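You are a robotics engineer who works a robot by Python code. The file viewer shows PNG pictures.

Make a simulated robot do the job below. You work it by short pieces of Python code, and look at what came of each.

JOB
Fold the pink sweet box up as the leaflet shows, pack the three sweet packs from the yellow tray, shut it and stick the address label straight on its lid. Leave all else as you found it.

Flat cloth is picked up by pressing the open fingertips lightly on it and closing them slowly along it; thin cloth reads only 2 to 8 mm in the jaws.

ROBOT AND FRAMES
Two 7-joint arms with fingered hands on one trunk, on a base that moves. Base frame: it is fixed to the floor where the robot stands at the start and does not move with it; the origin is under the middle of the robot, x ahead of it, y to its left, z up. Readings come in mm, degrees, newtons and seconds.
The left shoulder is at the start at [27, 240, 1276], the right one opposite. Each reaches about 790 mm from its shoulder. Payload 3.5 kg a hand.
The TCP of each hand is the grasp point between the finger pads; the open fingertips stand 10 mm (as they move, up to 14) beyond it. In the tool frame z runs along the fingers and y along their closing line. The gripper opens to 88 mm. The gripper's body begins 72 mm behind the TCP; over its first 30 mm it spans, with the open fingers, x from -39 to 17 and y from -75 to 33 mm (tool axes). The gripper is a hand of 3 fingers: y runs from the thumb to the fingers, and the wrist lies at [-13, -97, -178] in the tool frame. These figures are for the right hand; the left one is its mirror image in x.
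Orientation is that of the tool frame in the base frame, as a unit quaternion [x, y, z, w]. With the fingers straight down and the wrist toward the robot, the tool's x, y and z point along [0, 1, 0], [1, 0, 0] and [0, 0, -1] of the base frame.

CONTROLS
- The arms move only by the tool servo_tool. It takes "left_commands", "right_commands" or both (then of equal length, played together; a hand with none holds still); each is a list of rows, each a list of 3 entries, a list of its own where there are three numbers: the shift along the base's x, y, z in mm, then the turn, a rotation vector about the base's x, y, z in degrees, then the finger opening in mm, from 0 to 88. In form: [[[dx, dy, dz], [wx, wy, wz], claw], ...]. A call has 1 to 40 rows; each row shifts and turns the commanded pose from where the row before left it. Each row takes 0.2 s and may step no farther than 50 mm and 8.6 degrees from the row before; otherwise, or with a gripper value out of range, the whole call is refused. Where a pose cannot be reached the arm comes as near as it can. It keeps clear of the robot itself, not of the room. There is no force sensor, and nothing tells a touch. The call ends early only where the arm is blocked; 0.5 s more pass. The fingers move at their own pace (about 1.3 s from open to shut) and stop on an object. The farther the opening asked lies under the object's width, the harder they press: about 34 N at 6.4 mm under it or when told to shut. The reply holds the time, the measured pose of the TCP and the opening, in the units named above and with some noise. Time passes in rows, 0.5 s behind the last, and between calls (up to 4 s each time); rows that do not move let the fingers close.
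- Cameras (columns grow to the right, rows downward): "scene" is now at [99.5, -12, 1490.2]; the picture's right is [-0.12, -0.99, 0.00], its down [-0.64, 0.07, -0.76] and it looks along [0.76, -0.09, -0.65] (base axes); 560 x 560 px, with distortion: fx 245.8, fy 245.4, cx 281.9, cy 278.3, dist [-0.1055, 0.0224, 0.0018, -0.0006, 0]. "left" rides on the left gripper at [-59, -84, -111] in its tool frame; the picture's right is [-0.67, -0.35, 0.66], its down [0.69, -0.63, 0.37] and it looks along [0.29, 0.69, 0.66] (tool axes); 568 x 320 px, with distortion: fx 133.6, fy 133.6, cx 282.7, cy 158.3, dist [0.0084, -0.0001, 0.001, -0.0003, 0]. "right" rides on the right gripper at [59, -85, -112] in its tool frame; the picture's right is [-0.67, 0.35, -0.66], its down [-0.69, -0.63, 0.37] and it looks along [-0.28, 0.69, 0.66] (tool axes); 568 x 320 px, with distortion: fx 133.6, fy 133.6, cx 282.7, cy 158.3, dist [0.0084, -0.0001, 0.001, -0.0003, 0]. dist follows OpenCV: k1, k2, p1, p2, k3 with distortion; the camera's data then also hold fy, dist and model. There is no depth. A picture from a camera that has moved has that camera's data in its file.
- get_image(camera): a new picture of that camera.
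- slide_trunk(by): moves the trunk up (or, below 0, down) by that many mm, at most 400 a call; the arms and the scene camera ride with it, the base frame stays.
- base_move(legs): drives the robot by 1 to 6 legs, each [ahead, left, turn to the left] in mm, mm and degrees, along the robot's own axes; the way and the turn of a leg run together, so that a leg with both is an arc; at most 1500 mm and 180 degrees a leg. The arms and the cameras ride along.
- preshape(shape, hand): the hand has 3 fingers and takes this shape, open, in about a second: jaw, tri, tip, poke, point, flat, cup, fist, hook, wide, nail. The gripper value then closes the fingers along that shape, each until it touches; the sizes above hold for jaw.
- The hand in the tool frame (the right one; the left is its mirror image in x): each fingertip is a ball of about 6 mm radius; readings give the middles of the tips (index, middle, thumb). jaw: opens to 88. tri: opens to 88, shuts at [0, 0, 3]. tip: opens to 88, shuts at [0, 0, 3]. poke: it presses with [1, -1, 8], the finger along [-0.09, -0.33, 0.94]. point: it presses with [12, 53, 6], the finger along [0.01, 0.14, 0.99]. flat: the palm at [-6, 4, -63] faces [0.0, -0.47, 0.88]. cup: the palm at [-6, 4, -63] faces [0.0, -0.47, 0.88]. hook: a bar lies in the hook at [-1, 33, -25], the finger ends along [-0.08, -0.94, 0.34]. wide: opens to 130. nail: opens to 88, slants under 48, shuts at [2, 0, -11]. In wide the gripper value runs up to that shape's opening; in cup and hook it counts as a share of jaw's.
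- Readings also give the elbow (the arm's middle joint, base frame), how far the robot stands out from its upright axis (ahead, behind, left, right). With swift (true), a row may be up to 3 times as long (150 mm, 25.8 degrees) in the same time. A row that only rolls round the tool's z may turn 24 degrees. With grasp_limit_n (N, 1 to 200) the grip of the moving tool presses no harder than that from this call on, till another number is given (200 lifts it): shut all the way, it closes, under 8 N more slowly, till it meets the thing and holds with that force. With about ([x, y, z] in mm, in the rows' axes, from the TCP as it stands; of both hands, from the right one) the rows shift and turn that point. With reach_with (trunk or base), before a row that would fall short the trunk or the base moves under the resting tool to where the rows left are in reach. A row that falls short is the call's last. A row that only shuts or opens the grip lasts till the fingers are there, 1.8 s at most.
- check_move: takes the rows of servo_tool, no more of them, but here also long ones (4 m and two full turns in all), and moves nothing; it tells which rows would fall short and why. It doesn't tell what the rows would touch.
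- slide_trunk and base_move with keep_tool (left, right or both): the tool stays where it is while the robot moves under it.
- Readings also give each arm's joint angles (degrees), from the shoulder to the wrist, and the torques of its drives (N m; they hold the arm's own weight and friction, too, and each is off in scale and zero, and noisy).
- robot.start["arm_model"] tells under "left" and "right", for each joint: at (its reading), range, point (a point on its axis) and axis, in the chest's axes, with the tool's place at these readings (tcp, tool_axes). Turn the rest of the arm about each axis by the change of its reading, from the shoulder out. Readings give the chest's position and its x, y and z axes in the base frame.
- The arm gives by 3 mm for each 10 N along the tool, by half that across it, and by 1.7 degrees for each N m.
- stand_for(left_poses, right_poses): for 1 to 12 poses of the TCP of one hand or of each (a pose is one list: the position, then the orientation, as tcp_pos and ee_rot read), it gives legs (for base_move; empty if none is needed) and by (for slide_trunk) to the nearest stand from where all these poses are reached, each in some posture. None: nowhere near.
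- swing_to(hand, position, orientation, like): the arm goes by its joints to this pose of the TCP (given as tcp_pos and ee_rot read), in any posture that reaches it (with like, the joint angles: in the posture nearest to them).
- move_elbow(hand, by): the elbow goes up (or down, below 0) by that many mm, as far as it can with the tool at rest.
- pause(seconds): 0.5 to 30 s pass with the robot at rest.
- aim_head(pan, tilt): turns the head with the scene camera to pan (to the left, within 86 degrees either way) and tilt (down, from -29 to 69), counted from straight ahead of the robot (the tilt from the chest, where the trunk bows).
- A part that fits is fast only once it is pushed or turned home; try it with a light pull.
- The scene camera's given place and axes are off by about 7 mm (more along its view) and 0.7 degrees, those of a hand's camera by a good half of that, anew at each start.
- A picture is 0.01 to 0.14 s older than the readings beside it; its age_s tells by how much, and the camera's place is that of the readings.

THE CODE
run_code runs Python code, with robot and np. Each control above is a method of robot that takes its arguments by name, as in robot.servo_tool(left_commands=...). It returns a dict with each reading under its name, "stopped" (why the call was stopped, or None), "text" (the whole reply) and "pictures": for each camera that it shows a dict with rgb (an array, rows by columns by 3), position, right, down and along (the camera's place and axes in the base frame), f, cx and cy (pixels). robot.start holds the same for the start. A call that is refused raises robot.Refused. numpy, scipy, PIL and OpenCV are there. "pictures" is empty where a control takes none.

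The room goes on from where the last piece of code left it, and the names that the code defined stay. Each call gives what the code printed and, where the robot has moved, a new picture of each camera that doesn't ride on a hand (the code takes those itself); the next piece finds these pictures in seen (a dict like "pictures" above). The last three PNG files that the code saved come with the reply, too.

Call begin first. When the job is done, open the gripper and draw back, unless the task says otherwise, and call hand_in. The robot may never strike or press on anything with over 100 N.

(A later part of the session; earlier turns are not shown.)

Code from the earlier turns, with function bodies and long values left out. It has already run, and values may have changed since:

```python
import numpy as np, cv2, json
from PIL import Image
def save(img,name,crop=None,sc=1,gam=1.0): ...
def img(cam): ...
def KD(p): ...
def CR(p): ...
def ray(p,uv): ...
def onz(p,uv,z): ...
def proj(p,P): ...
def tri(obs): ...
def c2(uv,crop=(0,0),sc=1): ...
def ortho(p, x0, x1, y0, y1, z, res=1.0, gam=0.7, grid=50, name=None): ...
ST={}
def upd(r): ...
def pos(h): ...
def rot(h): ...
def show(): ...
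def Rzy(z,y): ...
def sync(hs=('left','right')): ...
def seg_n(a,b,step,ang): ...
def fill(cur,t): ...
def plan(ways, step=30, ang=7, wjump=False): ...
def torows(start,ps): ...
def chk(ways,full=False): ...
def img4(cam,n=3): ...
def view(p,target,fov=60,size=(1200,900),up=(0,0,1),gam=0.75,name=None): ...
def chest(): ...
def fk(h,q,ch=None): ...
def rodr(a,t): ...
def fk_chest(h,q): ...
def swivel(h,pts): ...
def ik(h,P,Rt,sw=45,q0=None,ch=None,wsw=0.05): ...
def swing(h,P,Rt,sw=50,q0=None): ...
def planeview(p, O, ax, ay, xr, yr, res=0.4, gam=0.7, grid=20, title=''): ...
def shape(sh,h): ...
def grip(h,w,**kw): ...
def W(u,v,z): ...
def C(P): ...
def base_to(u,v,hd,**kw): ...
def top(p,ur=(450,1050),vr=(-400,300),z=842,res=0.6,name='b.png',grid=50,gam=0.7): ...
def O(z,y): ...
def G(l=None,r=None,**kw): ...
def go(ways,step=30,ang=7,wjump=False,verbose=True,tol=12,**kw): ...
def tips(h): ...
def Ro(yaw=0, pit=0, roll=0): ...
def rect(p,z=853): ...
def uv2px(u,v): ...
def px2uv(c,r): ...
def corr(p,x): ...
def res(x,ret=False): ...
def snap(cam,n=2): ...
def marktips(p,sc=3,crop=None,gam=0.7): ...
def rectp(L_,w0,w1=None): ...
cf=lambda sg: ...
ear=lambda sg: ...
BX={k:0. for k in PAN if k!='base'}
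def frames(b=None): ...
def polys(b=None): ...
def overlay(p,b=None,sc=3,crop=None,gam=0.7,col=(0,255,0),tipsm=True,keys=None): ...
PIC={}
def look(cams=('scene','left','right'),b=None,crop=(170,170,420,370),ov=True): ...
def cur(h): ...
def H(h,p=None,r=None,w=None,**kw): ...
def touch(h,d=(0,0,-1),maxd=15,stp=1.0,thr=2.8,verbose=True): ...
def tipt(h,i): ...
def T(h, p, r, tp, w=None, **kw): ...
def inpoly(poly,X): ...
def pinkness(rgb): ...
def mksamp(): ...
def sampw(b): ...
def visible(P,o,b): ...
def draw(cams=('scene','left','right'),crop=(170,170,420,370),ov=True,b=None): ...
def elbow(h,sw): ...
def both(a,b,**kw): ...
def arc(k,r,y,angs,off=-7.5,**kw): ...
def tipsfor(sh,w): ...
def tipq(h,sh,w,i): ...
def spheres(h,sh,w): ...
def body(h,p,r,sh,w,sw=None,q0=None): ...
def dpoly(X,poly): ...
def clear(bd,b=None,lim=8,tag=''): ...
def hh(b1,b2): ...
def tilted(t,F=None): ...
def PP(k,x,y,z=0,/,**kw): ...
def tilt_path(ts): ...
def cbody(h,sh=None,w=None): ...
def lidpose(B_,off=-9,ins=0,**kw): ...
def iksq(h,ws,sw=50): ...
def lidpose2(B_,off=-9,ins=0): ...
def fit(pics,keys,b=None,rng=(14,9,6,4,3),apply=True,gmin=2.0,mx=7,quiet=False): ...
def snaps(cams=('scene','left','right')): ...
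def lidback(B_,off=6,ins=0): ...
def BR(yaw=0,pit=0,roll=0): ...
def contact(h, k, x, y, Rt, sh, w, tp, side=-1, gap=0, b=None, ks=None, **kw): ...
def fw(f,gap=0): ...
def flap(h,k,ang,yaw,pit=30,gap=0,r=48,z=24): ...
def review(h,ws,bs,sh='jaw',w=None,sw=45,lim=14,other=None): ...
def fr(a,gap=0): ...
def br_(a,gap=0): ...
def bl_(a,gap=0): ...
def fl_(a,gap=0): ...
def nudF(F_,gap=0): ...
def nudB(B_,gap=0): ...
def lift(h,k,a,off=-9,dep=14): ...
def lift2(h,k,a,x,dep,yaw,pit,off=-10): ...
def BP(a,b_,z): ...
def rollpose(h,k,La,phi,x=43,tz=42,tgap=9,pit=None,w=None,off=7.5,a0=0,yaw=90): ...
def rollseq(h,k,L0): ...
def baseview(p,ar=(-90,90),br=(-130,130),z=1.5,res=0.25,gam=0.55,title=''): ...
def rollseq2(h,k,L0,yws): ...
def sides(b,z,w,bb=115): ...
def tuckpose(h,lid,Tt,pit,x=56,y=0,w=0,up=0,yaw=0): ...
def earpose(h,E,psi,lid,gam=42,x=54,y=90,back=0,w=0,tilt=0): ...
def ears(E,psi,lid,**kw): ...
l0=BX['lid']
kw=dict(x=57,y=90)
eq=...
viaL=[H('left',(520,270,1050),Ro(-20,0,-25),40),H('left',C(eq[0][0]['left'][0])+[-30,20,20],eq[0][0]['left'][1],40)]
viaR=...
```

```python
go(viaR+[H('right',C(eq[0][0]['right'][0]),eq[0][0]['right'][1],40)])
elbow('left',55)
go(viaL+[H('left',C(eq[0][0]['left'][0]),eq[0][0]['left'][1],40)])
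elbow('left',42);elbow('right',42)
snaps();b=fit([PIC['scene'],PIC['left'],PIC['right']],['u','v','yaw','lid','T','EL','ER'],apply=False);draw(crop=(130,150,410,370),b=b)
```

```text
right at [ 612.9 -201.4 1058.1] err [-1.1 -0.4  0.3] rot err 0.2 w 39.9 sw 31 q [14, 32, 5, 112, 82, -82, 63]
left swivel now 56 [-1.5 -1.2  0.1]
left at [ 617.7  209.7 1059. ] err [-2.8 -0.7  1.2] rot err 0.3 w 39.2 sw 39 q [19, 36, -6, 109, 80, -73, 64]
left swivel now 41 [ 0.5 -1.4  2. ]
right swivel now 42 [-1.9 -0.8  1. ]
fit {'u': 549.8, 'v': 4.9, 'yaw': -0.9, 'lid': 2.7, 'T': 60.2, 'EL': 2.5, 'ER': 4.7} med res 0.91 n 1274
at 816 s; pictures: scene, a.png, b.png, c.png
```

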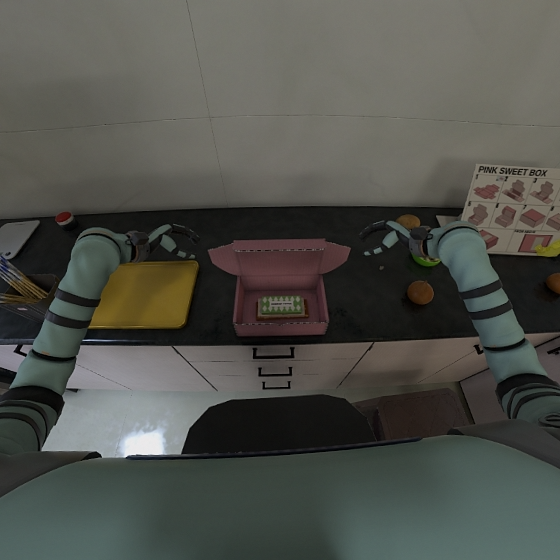

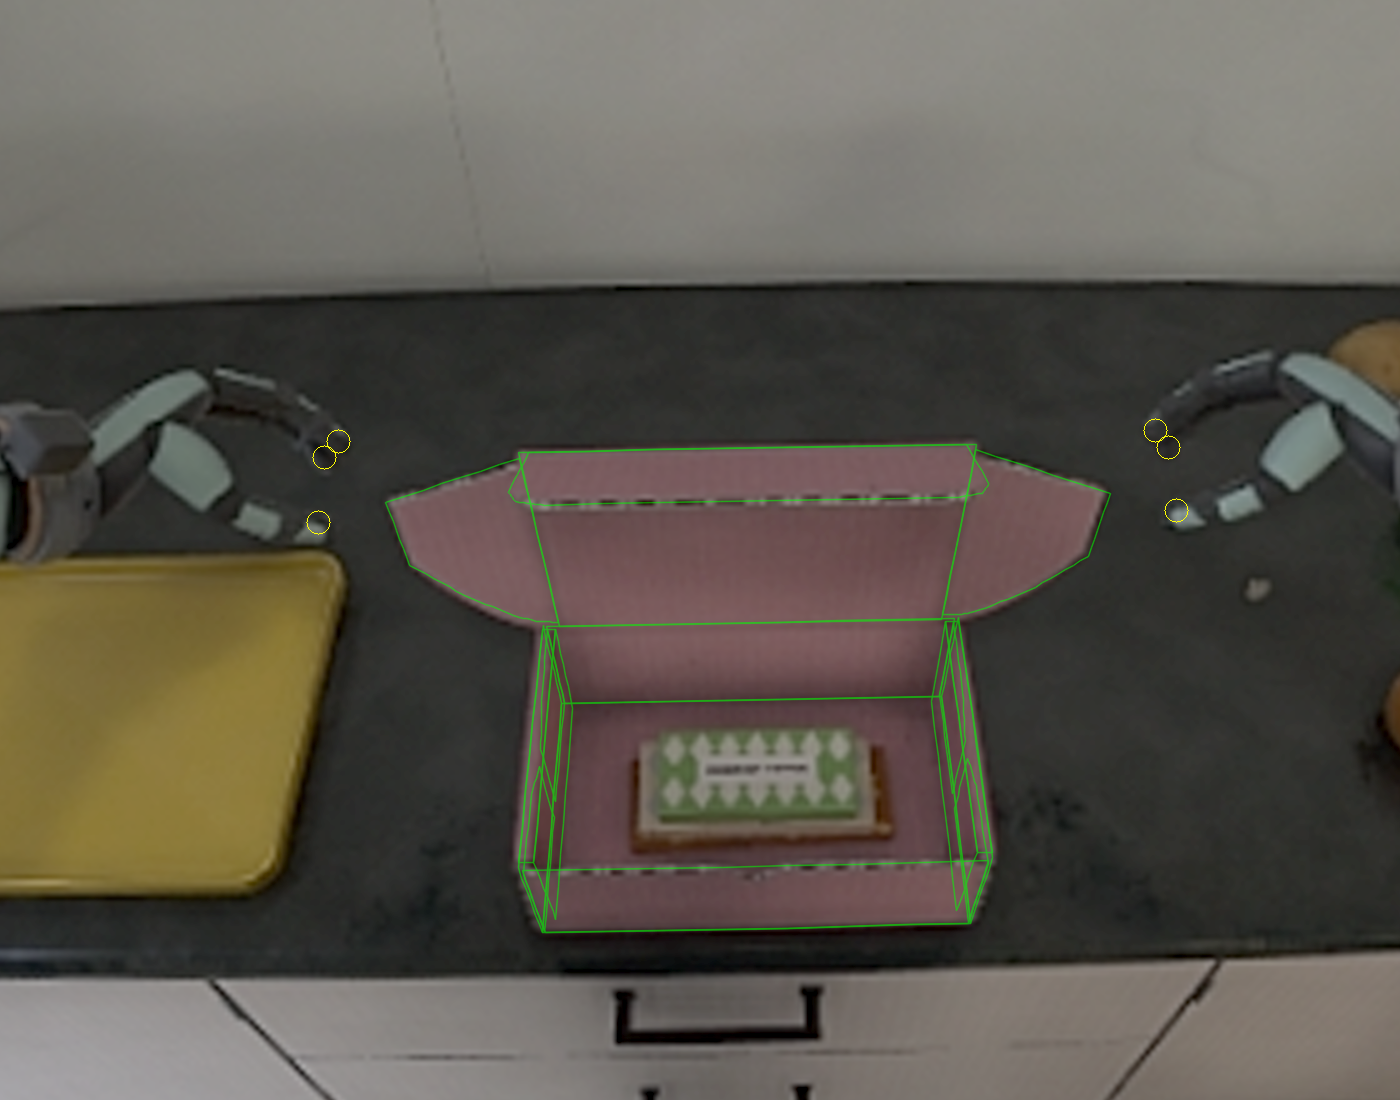

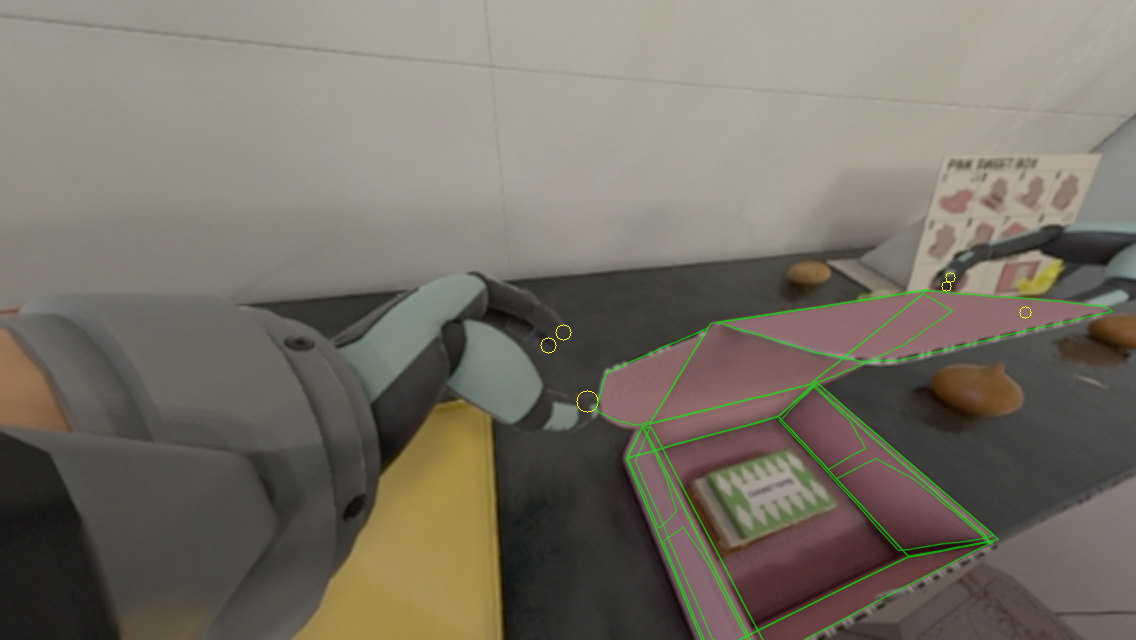

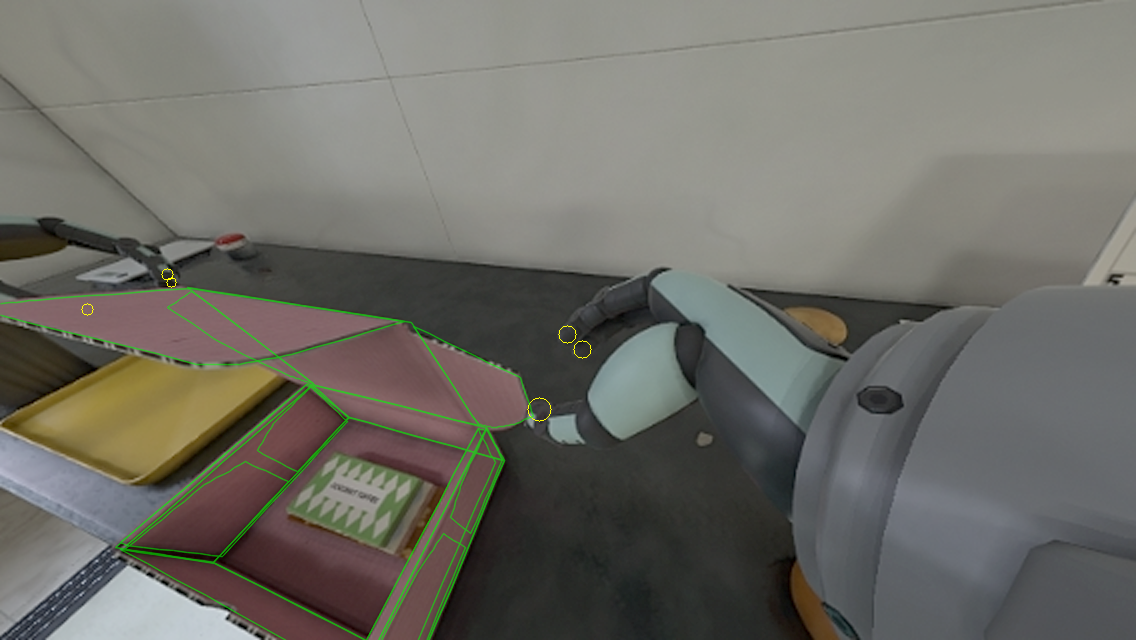

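```python
BX.update(u=548.8,v=5.5,yaw=-0.9,lid=2.7,T=60)
l0=BX['lid'];kw=dict(x=56,y=90)
eq=[ears(0,5,l0,back=55,w=40,**kw),ears(1,5,l0,w=40,**kw)]
eq+=[ears(E,ps,l,**kw) for E,ps,l in[(4,22,l0+1.5),(11,35,l0+2.5),(21,43,l0+2),(35,47,3),(50,50,1.5),(70,53,0),(85,54,0),(97,54,0)]]
go(eq[1][0],step=12)
go(ears(1,5,l0,w=0,**kw)[0],wjump=True,grasp_limit_n=20);upd(robot.pause(seconds=0.8))
print(ST['left_width'],ST['right_width'])
go([s[0] for s in eq[2:5]],step=5,ang=4)
go(eq[5][0],step=5,ang=4)
snaps();b=fit([PIC['scene'],PIC['left'],PIC['right']],['u','v','yaw','lid','EL','ER'],b={**BX,'EL':28,'ER':28,'lid':5},apply=False);draw(crop=(130,150,410,370),b=b)
```

```text
left at [ 621.9  166.8 1022. ] err [-0.7 -1.6  1.1] rot err 0.3 w 39.2 sw 37 q [19, 31, -13, 107, 70, -67, 64]
right at [ 616.2 -158.8 1019.5] err [-1.2  0.8 -1.4] rot err 0.3 w 39.9 sw 38 q [14, 33, -7, 110, 72, -68, 64]
left at [ 621.8  166.2 1022.4] err [-0.9 -2.1  1.5] rot err 0.3 w 0.0 sw 37 q [19, 31, -13, 107, 70, -67, 64]
right at [ 616.1 -159.2 1019.8] err [-1.4  0.4 -1.1] rot err 0.1 w 0.4 sw 38 q [14, 33, -7, 110, 72, -68, 64]
0.0 0.1
left at [ 599.   163.8 1018.7] err [-1.4 -1.2 -0.6] rot err 0.2 w 0.0 sw 15 q [9, 12, -17, 124, 19, -84, 106]
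right at [ 593.6 -154.9 1018.2] err [-1.7  0.7 -1.1] rot err 0.4 w 0.4 sw 12 q [4, 10, -11, 127, 20, -84, 103]
left at [ 591.1  158.9 1019.2] err [ 0.2  0.2 -0.3] rot err 0.4 w 0.0 sw 16 q [9, 12, -22, 125, 14, -89, 116]
right at [ 585.9 -149.1 1018.7] err [-0.2 -0.2 -0.8] rot err 0.4 w 0.4 sw 14 q [4, 12, -16, 129, 14, -88, 112]
fit {'u': 545.8, 'v': 5.8, 'yaw': -1.0, 'lid': 3.0, 'EL': 36.1, 'ER': 36.7} med res 0.82 n 815
at 824 s; pictures: scene, a.png, b.png, c.png
```

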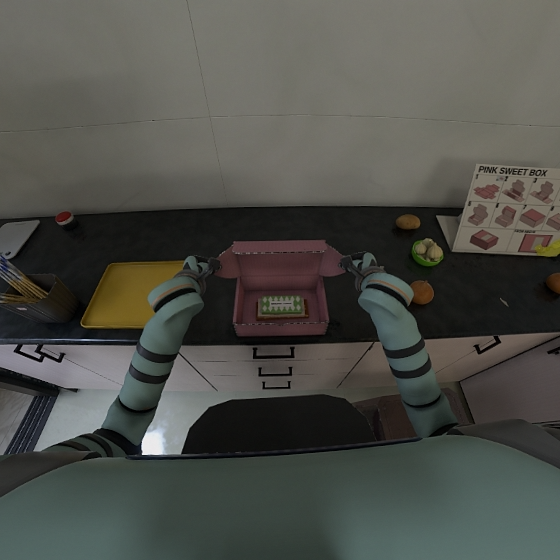

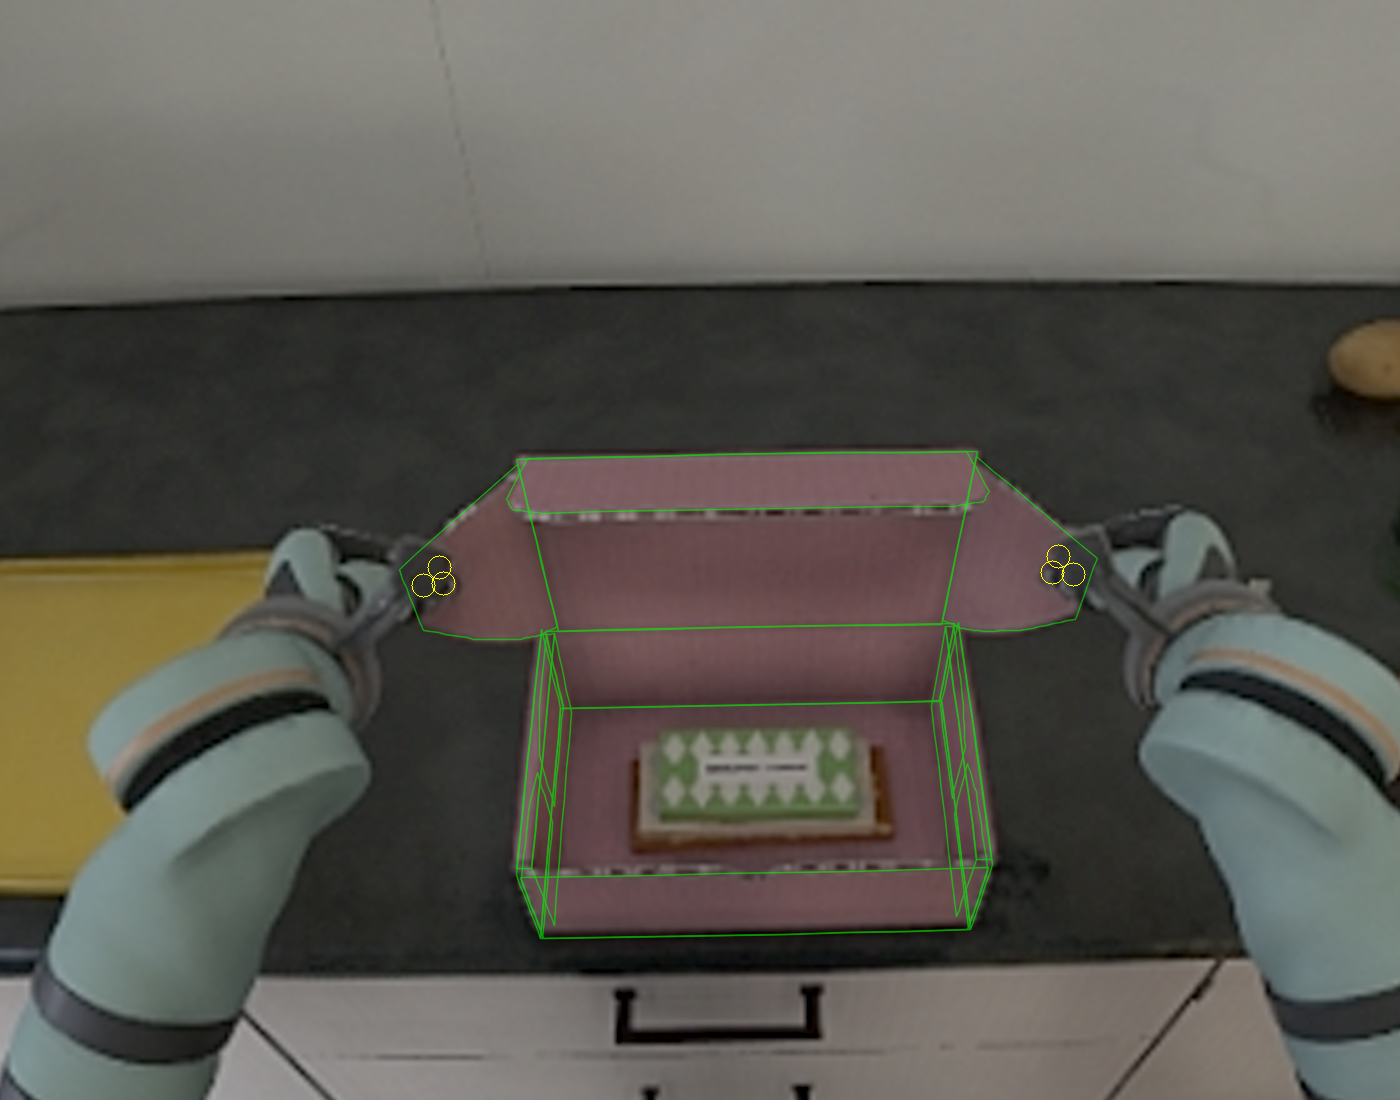

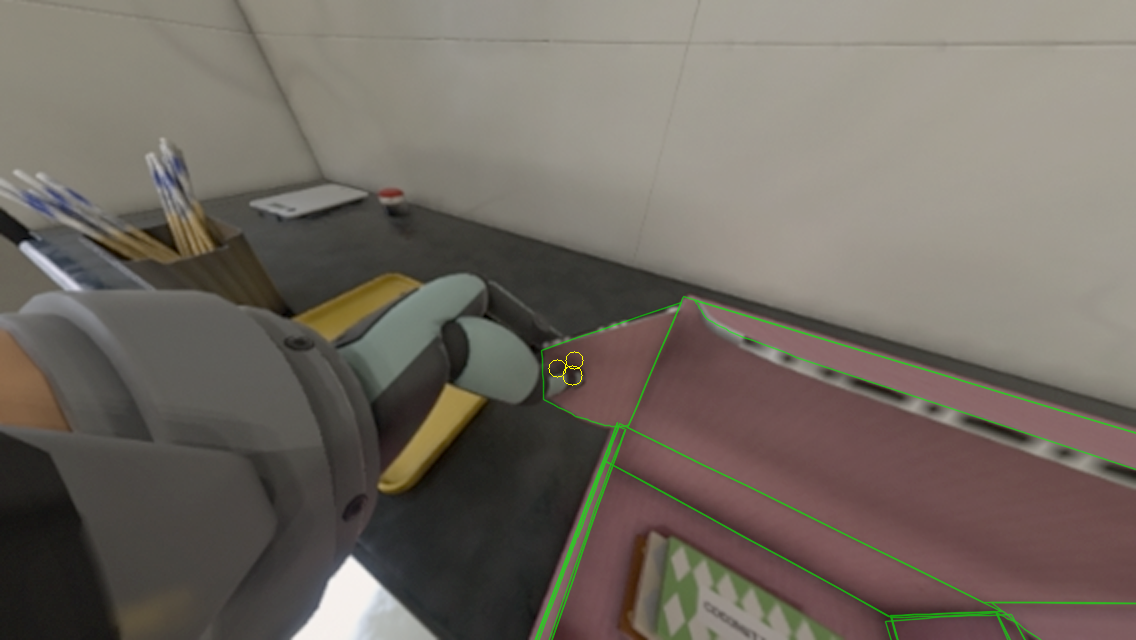

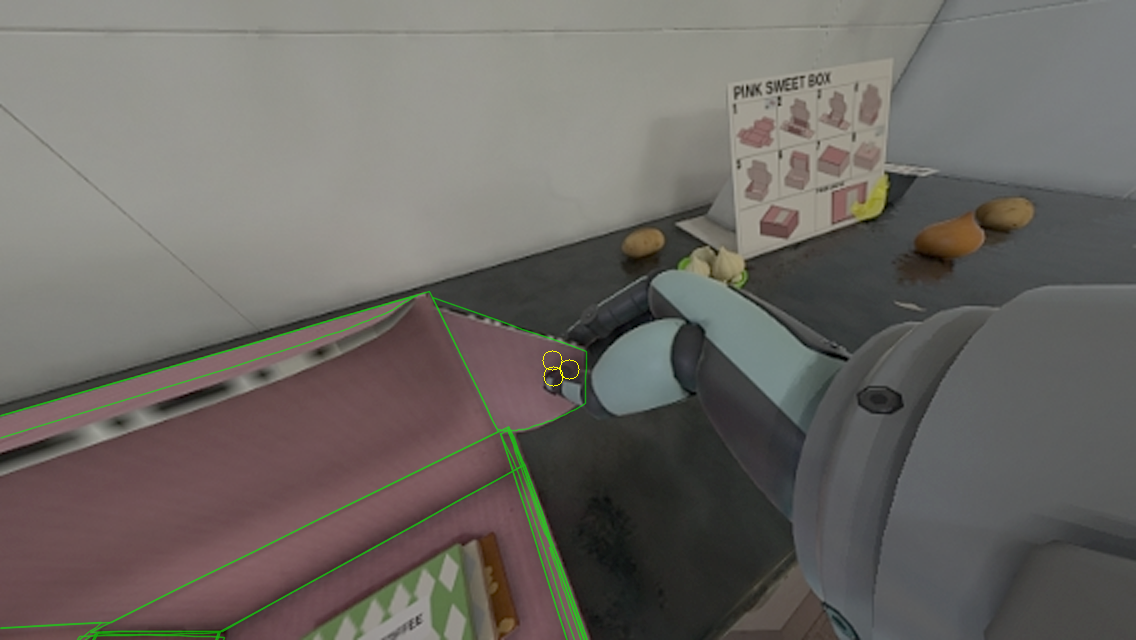

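```python
BX.update(u=548.0)
eq=[ears(E,ps,l,**kw) for E,ps,l in[(50,53,2),(70,58,1),(85,61,0),(97,63,0)]]
chk([s[0] for s in eq])
go([s[0] for s in eq],step=6,ang=4)
snaps();b=fit([PIC['scene'],PIC['left'],PIC['right']],['u','v','yaw','lid','T','EL','ER'],b={**BX,'EL':95,'ER':95,'lid':1},apply=False);draw(crop=(130,150,410,370),b=b)
print(hh(cbody('left'),cbody('right')),tips('left').round(1).tolist(),tips('right').round(1).tolist())
```

```text
every row is in reach
left fingertips at the last pose, as now bent (base frame): [[586.0, 18.0, 1023.0], [581.0, 27.0, 1014.0], [577.0, 15.0, 1020.0]]
right fingertips at the last pose, as now bent (base frame): [[552.0, -180.0, 1023.0], [545.0, -185.0, 1013.0], [545.0, -173.0, 1020.0]]
left at [ 568.9  109.6 1021.7] err [-1.6  3.3  0.2] rot err 1.2 w 0.0 sw 8 q [12, 2, -36, 121, -4, -109, 142]
right at [ 564.4  -98.4 1022.8] err [-2.9 -2.4  1.3] rot err 1.1 w 1.6 sw 8 q [8, 4, -33, 125, -4, -110, 141]
fit {'u': 546.9, 'v': 4.1, 'yaw': -0.8, 'lid': -0.5, 'T': 60.8, 'EL': 98.1, 'ER': 99.2} med res 0.76 n 631
cam-cam 38 [[578.9, 111.5, 1023.1], [566.6, 114.5, 1014.0], [570.5, 102.2, 1024.1]] [[572.6, -103.3, 1022.8], [563.3, -105.2, 1015.1], [565.2, -92.1, 1024.8]]
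at 827 s; pictures: scene, a.png, b.png, c.png
```

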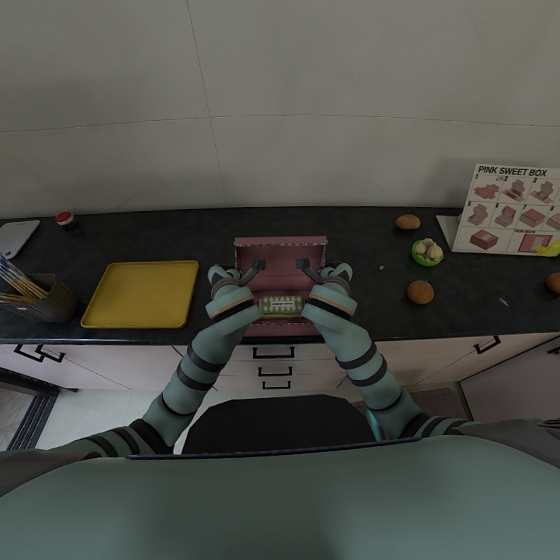

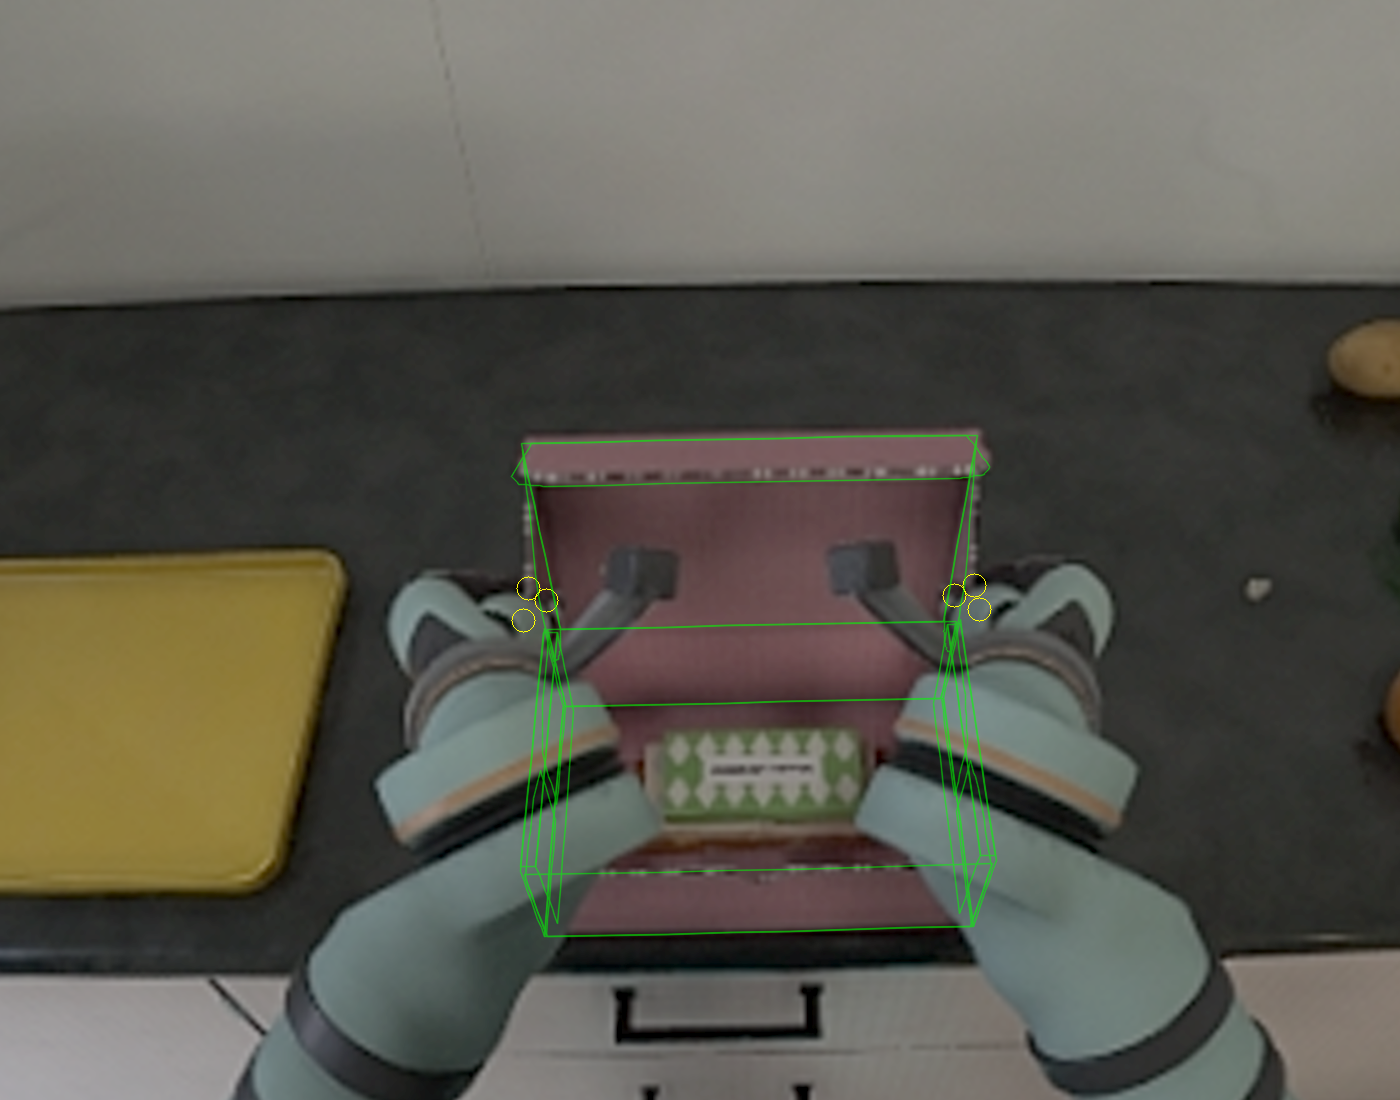

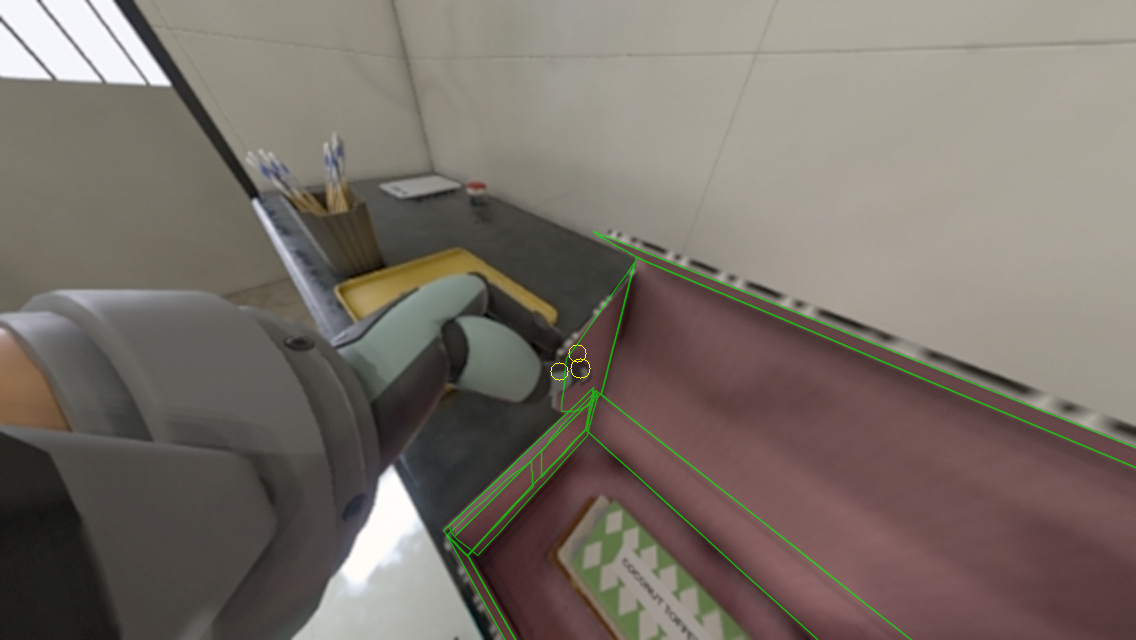

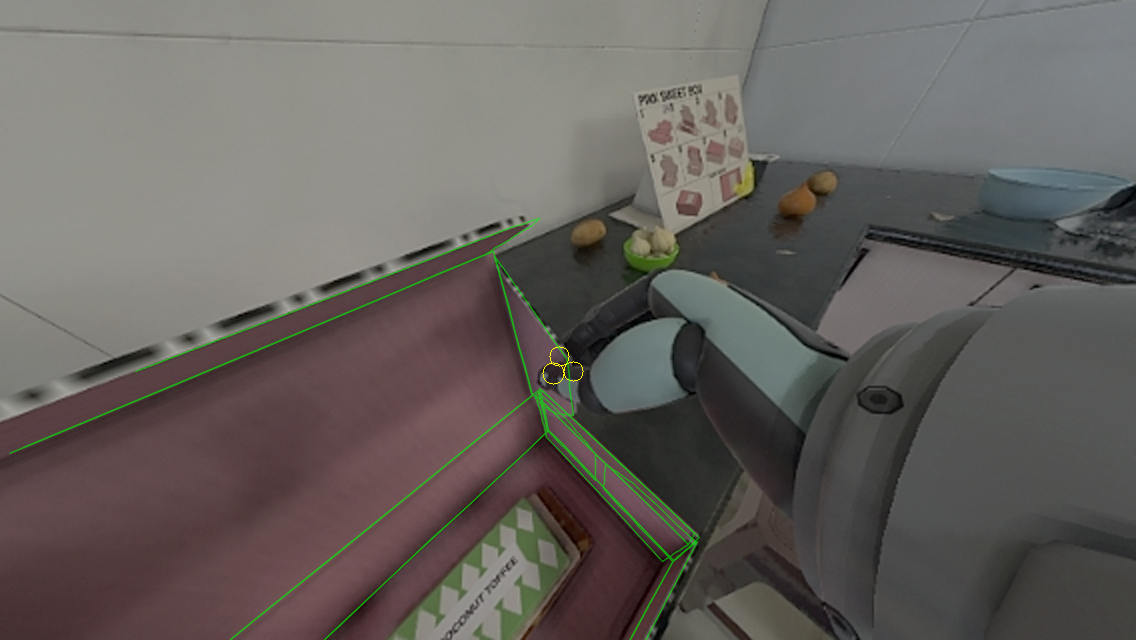

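```python
BX.update(u=548.0,v=5.0)
eq=[ears(97.5,63,l,tilt=l*0.55,**kw) for l in(8,16,25,33,41,47)]
for h in('left','right'): review(h,[s[0] for s in eq],[s[1] for s in eq],sw=15,lim=10)
chk([s[0] for s in eq])
go([s[0] for s in eq[:3]],step=5,ang=3)
snaps();b=fit([PIC['scene'],PIC['left'],PIC['right']],['u','v','yaw','lid','T'],b={**BX,'EL':94,'ER':94,'lid':24},apply=False);draw(crop=(130,150,410,370),b=b)
im=np.hstack([view(PIC['left'],W(*BP(50,108,90)),fov=40,size=(700,700))['rgb'],view(PIC['right'],W(*BP(50,-108,90)),fov=40,size=(700,700))['rgb']]);Image.fromarray(im).save('c.png')
```

```text
{'EL': 98, 'ER': 98, 'lid': 8} e0 q[11, 9, -42, 121, -6, -106, 150]  tray580_285:180 | idxtip-EL:-6 midtip-EL:-2 thumb-EL:-0 thumbtip-EL:-0 idx-EL:8
{'EL': 98, 'ER': 98, 'lid': 16} e0 q[8, 11, -45, 121, -14, -100, 153]  tray580_285:173 | idxtip-EL:-6 midtip-EL:-2 thumb-EL:-1 thumbtip-EL:-0 idx-EL:8
{'EL': 98, 'ER': 98, 'lid': 25} e0 q[5, 14, -49, 119, -24, -94, 158]  tray500_285:161 | idxtip-EL:-6 midtip-EL:-2 thumb-EL:-1 thumbtip-EL:-0 idx-EL:8
{'EL': 98, 'ER': 98, 'lid': 33} e0 q[3, 15, -51, 116, -32, -90, 164]  tray500_285:149 | idxtip-EL:-6 midtip-EL:-2 thumb-EL:-0 thumbtip-EL:-0 idx-EL:8
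{'EL': 98, 'ER': 98, 'lid': 41} e0 q[1, 15, -52, 112, -42, -84, 169]  tray500_285:138 | idxtip-EL:-6 midtip-EL:-1 thumb-EL:-0 thumbtip-EL:-0 idx-EL:7
{'EL': 98, 'ER': 98, 'lid': 47} e0 q[-6, 10, -47, 108, -56, -72, 169]  tray500_285:129 | idxtip-EL:-6 midtip-EL:-1 thumbtip-EL:-0 thumb-EL:-0 midtip-L1:3 midtip-L2:5 idx-EL:7 midtip-L:9
{'EL': 98, 'ER': 98, 'lid': 8} e0 q[8, 12, -39, 125, -6, -107, 149]  onion:261 | idxtip-ER:-6 midtip-ER:-2 thumb-ER:-0 thumbtip-ER:-0 idx-ER:8
{'EL': 98, 'ER': 98, 'lid': 16} e0 q[4, 14, -42, 125, -15, -100, 153]  onion:258 | idxtip-ER:-6 midtip-ER:-2 thumb-ER:-1 thumbtip-ER:-0 idx-ER:8
{'EL': 98, 'ER': 98, 'lid': 25} e0 q[1, 16, -45, 123, -24, -94, 158]  onion:254 | idxtip-ER:-6 midtip-ER:-2 thumb-ER:-1 thumbtip-ER:-0 idx-ER:8
{'EL': 98, 'ER': 98, 'lid': 33} e0 q[0, 18, -48, 119, -33, -90, 164]  onion:251 | idxtip-ER:-6 midtip-ER:-2 thumb-ER:-0 thumbtip-ER:-0 idx-ER:8
{'EL': 98, 'ER': 98, 'lid': 41} e0 q[-4, 17, -48, 115, -44, -83, 169]  onion:247 | idxtip-ER:-6 midtip-ER:-1 thumb-ER:-0 thumbtip-ER:-0 idx-ER:7
{'EL': 98, 'ER': 98, 'lid': 47} e0 q[-10, 11, -43, 111, -58, -71, 169]  onion:245 | idxtip-ER:-6 midtip-ER:-1 thumbtip-ER:-0 thumb-ER:-0 midtip-R1:3 midtip-R2:5 idx-ER:7 midtip-R:9
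every row is in reach
left fingertips at the last pose, as now bent (base frame): [[539.0, 27.0, 958.0], [533.0, 31.0, 945.0], [530.0, 19.0, 956.0]]
right fingertips at the last pose, as now bent (base frame): [[505.0, -175.0, 957.0], [498.0, -175.0, 944.0], [499.0, -163.0, 955.0]]
left at [535.9 107.6 992.2] err [-1.5  1.7  2.3] rot err 1.4 w 0.0 sw 14 q [4, 13, -49, 119, -25, -95, 158]
right at [532.  -96.9 992.3] err [-2.3 -1.4  2.4] rot err 1.2 w 1.1 sw 10 q [-1, 13, -44, 123, -28, -92, 155]
fit {'u': 546.9, 'v': 3.1, 'yaw': -0.6, 'lid': 21.7, 'T': 62.8} med res 0.51 n 660
at 830 s; pictures: scene, a.png, b.png, c.png
```

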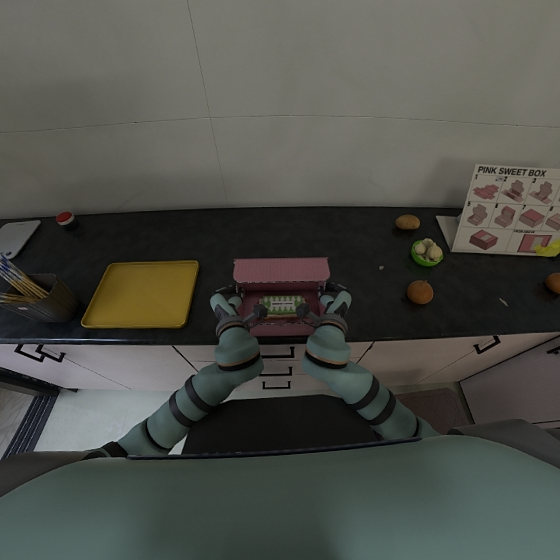

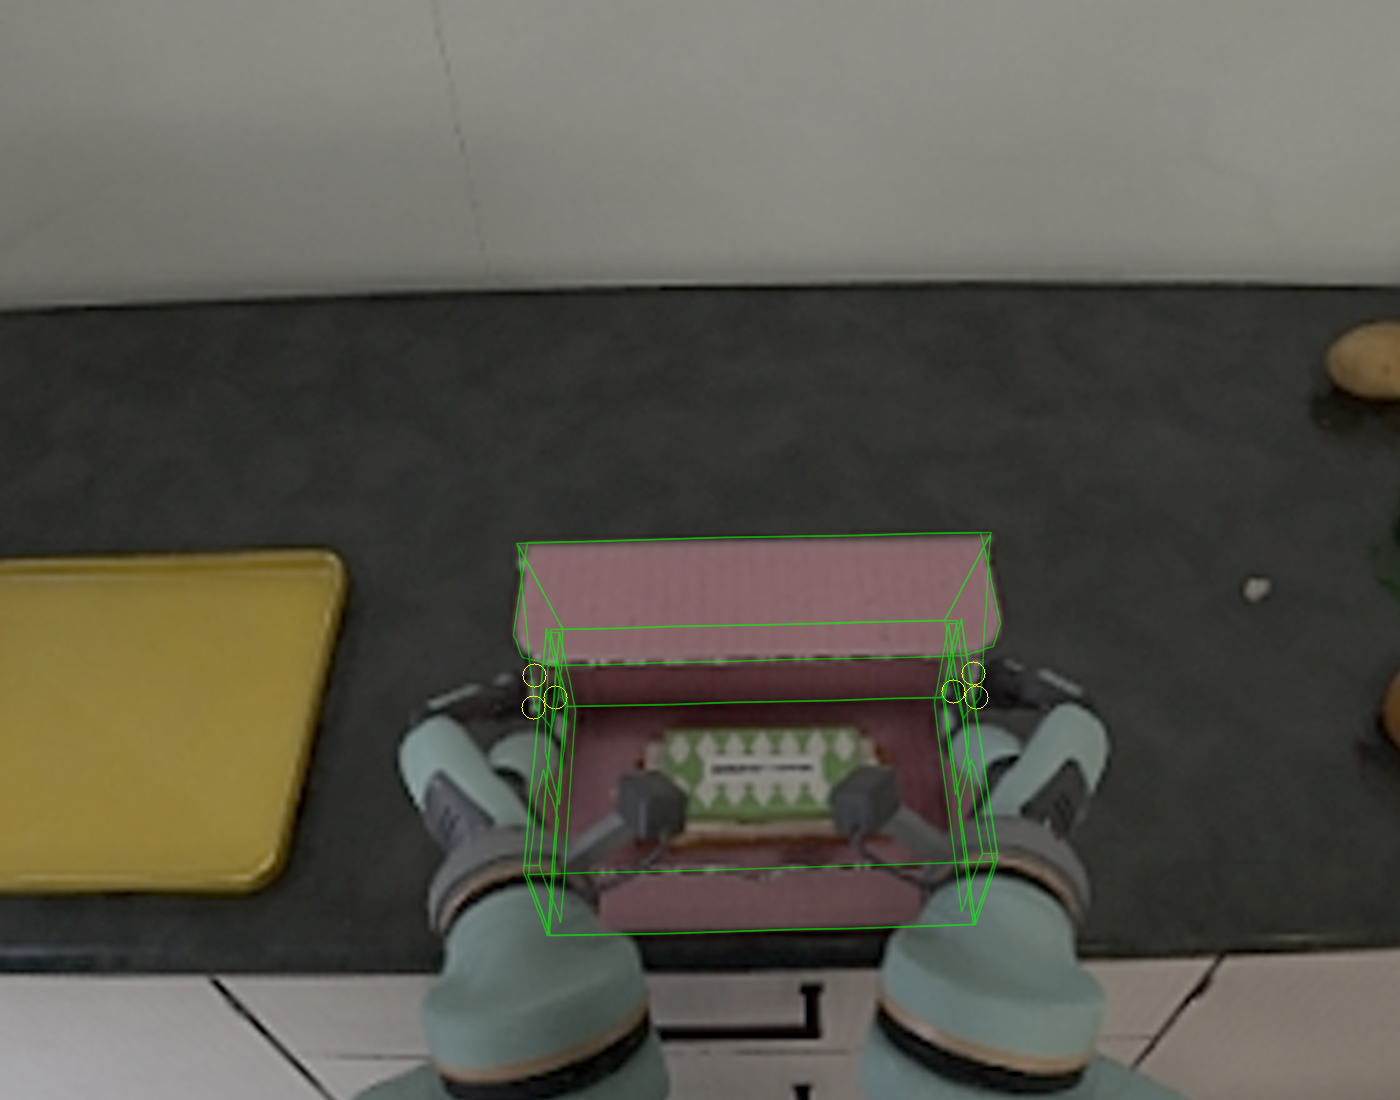

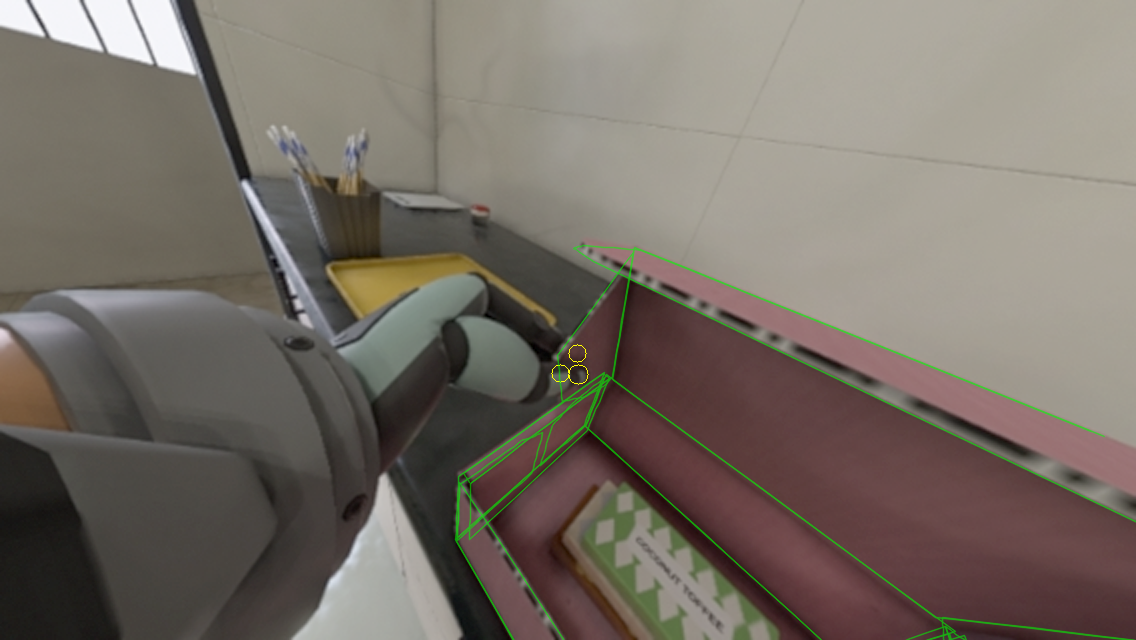

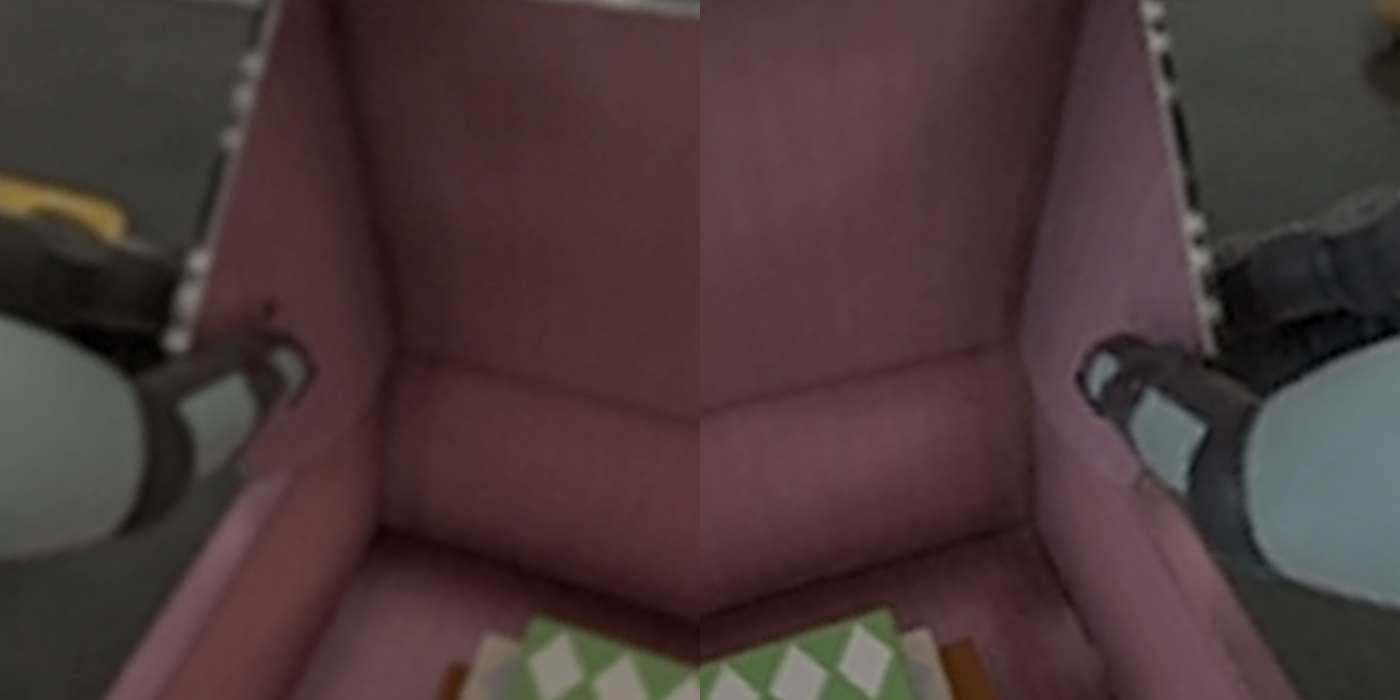

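```python
BX.update(v=4.3)
eq=[ears(97.5,62,l,tilt=tl_,**kw) for l,tl_ in((33,16),(41,18),(47,19))]
for h in('left','right'): review(h,[s[0] for s in eq],[{**s[1],'lid':s[1]['lid']-2,'T':63} for s in eq],sw=15,lim=12)
go([s[0] for s in eq[:2]],step=5,ang=3)
go(eq[2][0],step=5,ang=3)
snaps();b=fit([PIC['scene'],PIC['left'],PIC['right']],['u','v','yaw','lid','T'],b={**BX,'EL':94,'ER':94,'lid':44},apply=False);draw(crop=(130,150,410,370),b=b)
im=np.hstack([view(PIC['left'],W(*BP(20,108,80)),fov=50,size=(700,700),gam=0.6)['rgb'],view(PIC['right'],W(*BP(20,-108,80)),fov=50,size=(700,700),gam=0.6)['rgb']]);Image.fromarray(im).save('c.png')
```

```text
{'EL': 98, 'ER': 98, 'lid': 31, 'T': 63} e0 q[4, 15, -51, 117, -29, -90, 161]  tray500_285:150 | idxtip-EL:-6 midtip-EL:-1 thumbtip-EL:-1 thumb-EL:-1 idx-EL:8
{'EL': 98, 'ER': 98, 'lid': 39, 'T': 63} e0 q[3, 16, -52, 114, -34, -88, 165]  tray500_285:139 | idxtip-EL:-6 midtip-EL:-1 thumb-EL:-1 thumbtip-EL:-1 idx-EL:8
{'EL': 98, 'ER': 98, 'lid': 45, 'T': 63} e0 q[2, 16, -53, 112, -37, -86, 168]  tray500_285:131 | idxtip-EL:-6 midtip-EL:-1 thumb-EL:-1 thumbtip-EL:-1 midtip-L1:2 midtip-L2:5 idx-EL:8 midtip-L:8
{'EL': 98, 'ER': 98, 'lid': 31, 'T': 63} e0 q[-1, 18, -47, 121, -30, -89, 161]  onion:250 | idxtip-ER:-6 midtip-ER:-1 thumbtip-ER:-1 thumb-ER:-1 idx-ER:8
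{'EL': 98, 'ER': 98, 'lid': 39, 'T': 63} e0 q[-2, 19, -48, 118, -35, -87, 165]  onion:246 | idxtip-ER:-6 midtip-ER:-1 thumb-ER:-1 thumbtip-ER:-1 idx-ER:8
{'EL': 98, 'ER': 98, 'lid': 45, 'T': 63} e0 q[-2, 19, -49, 116, -38, -86, 168]  onion:244 | idxtip-ER:-6 midtip-ER:-1 thumb-ER:-1 thumbtip-ER:-1 midtip-R1:2 midtip-R2:5 idx-ER:8 midtip-R:8
left at [521.4 107.6 966.3] err [-3.2  2.2  2.9] rot err 1.6 w 0.0 sw 9 q [-1, 13, -49, 115, -39, -84, 162]
right at [517.4 -97.7 966.9] err [-4.  -1.7  3.5] rot err 1.3 w 0.3 sw 5 q [-8, 13, -44, 118, -42, -79, 159]
left at [518.9 107.8 954.7] err [-2.9  2.4  2. ] rot err 1.6 w 0.0 sw 7 q [-3, 12, -49, 113, -44, -80, 164]
right at [515.4 -96.3 955.5] err [-3.2 -0.3  2.8] rot err 1.3 w 0.3 sw 2 q [-10, 12, -43, 116, -48, -75, 160]
fit {'u': 547.4, 'v': 3.3, 'yaw': -1.0, 'lid': 43.9, 'T': 60.7} med res 0.49 n 509
at 832 s; pictures: scene, a.png, b.png, c.png
```

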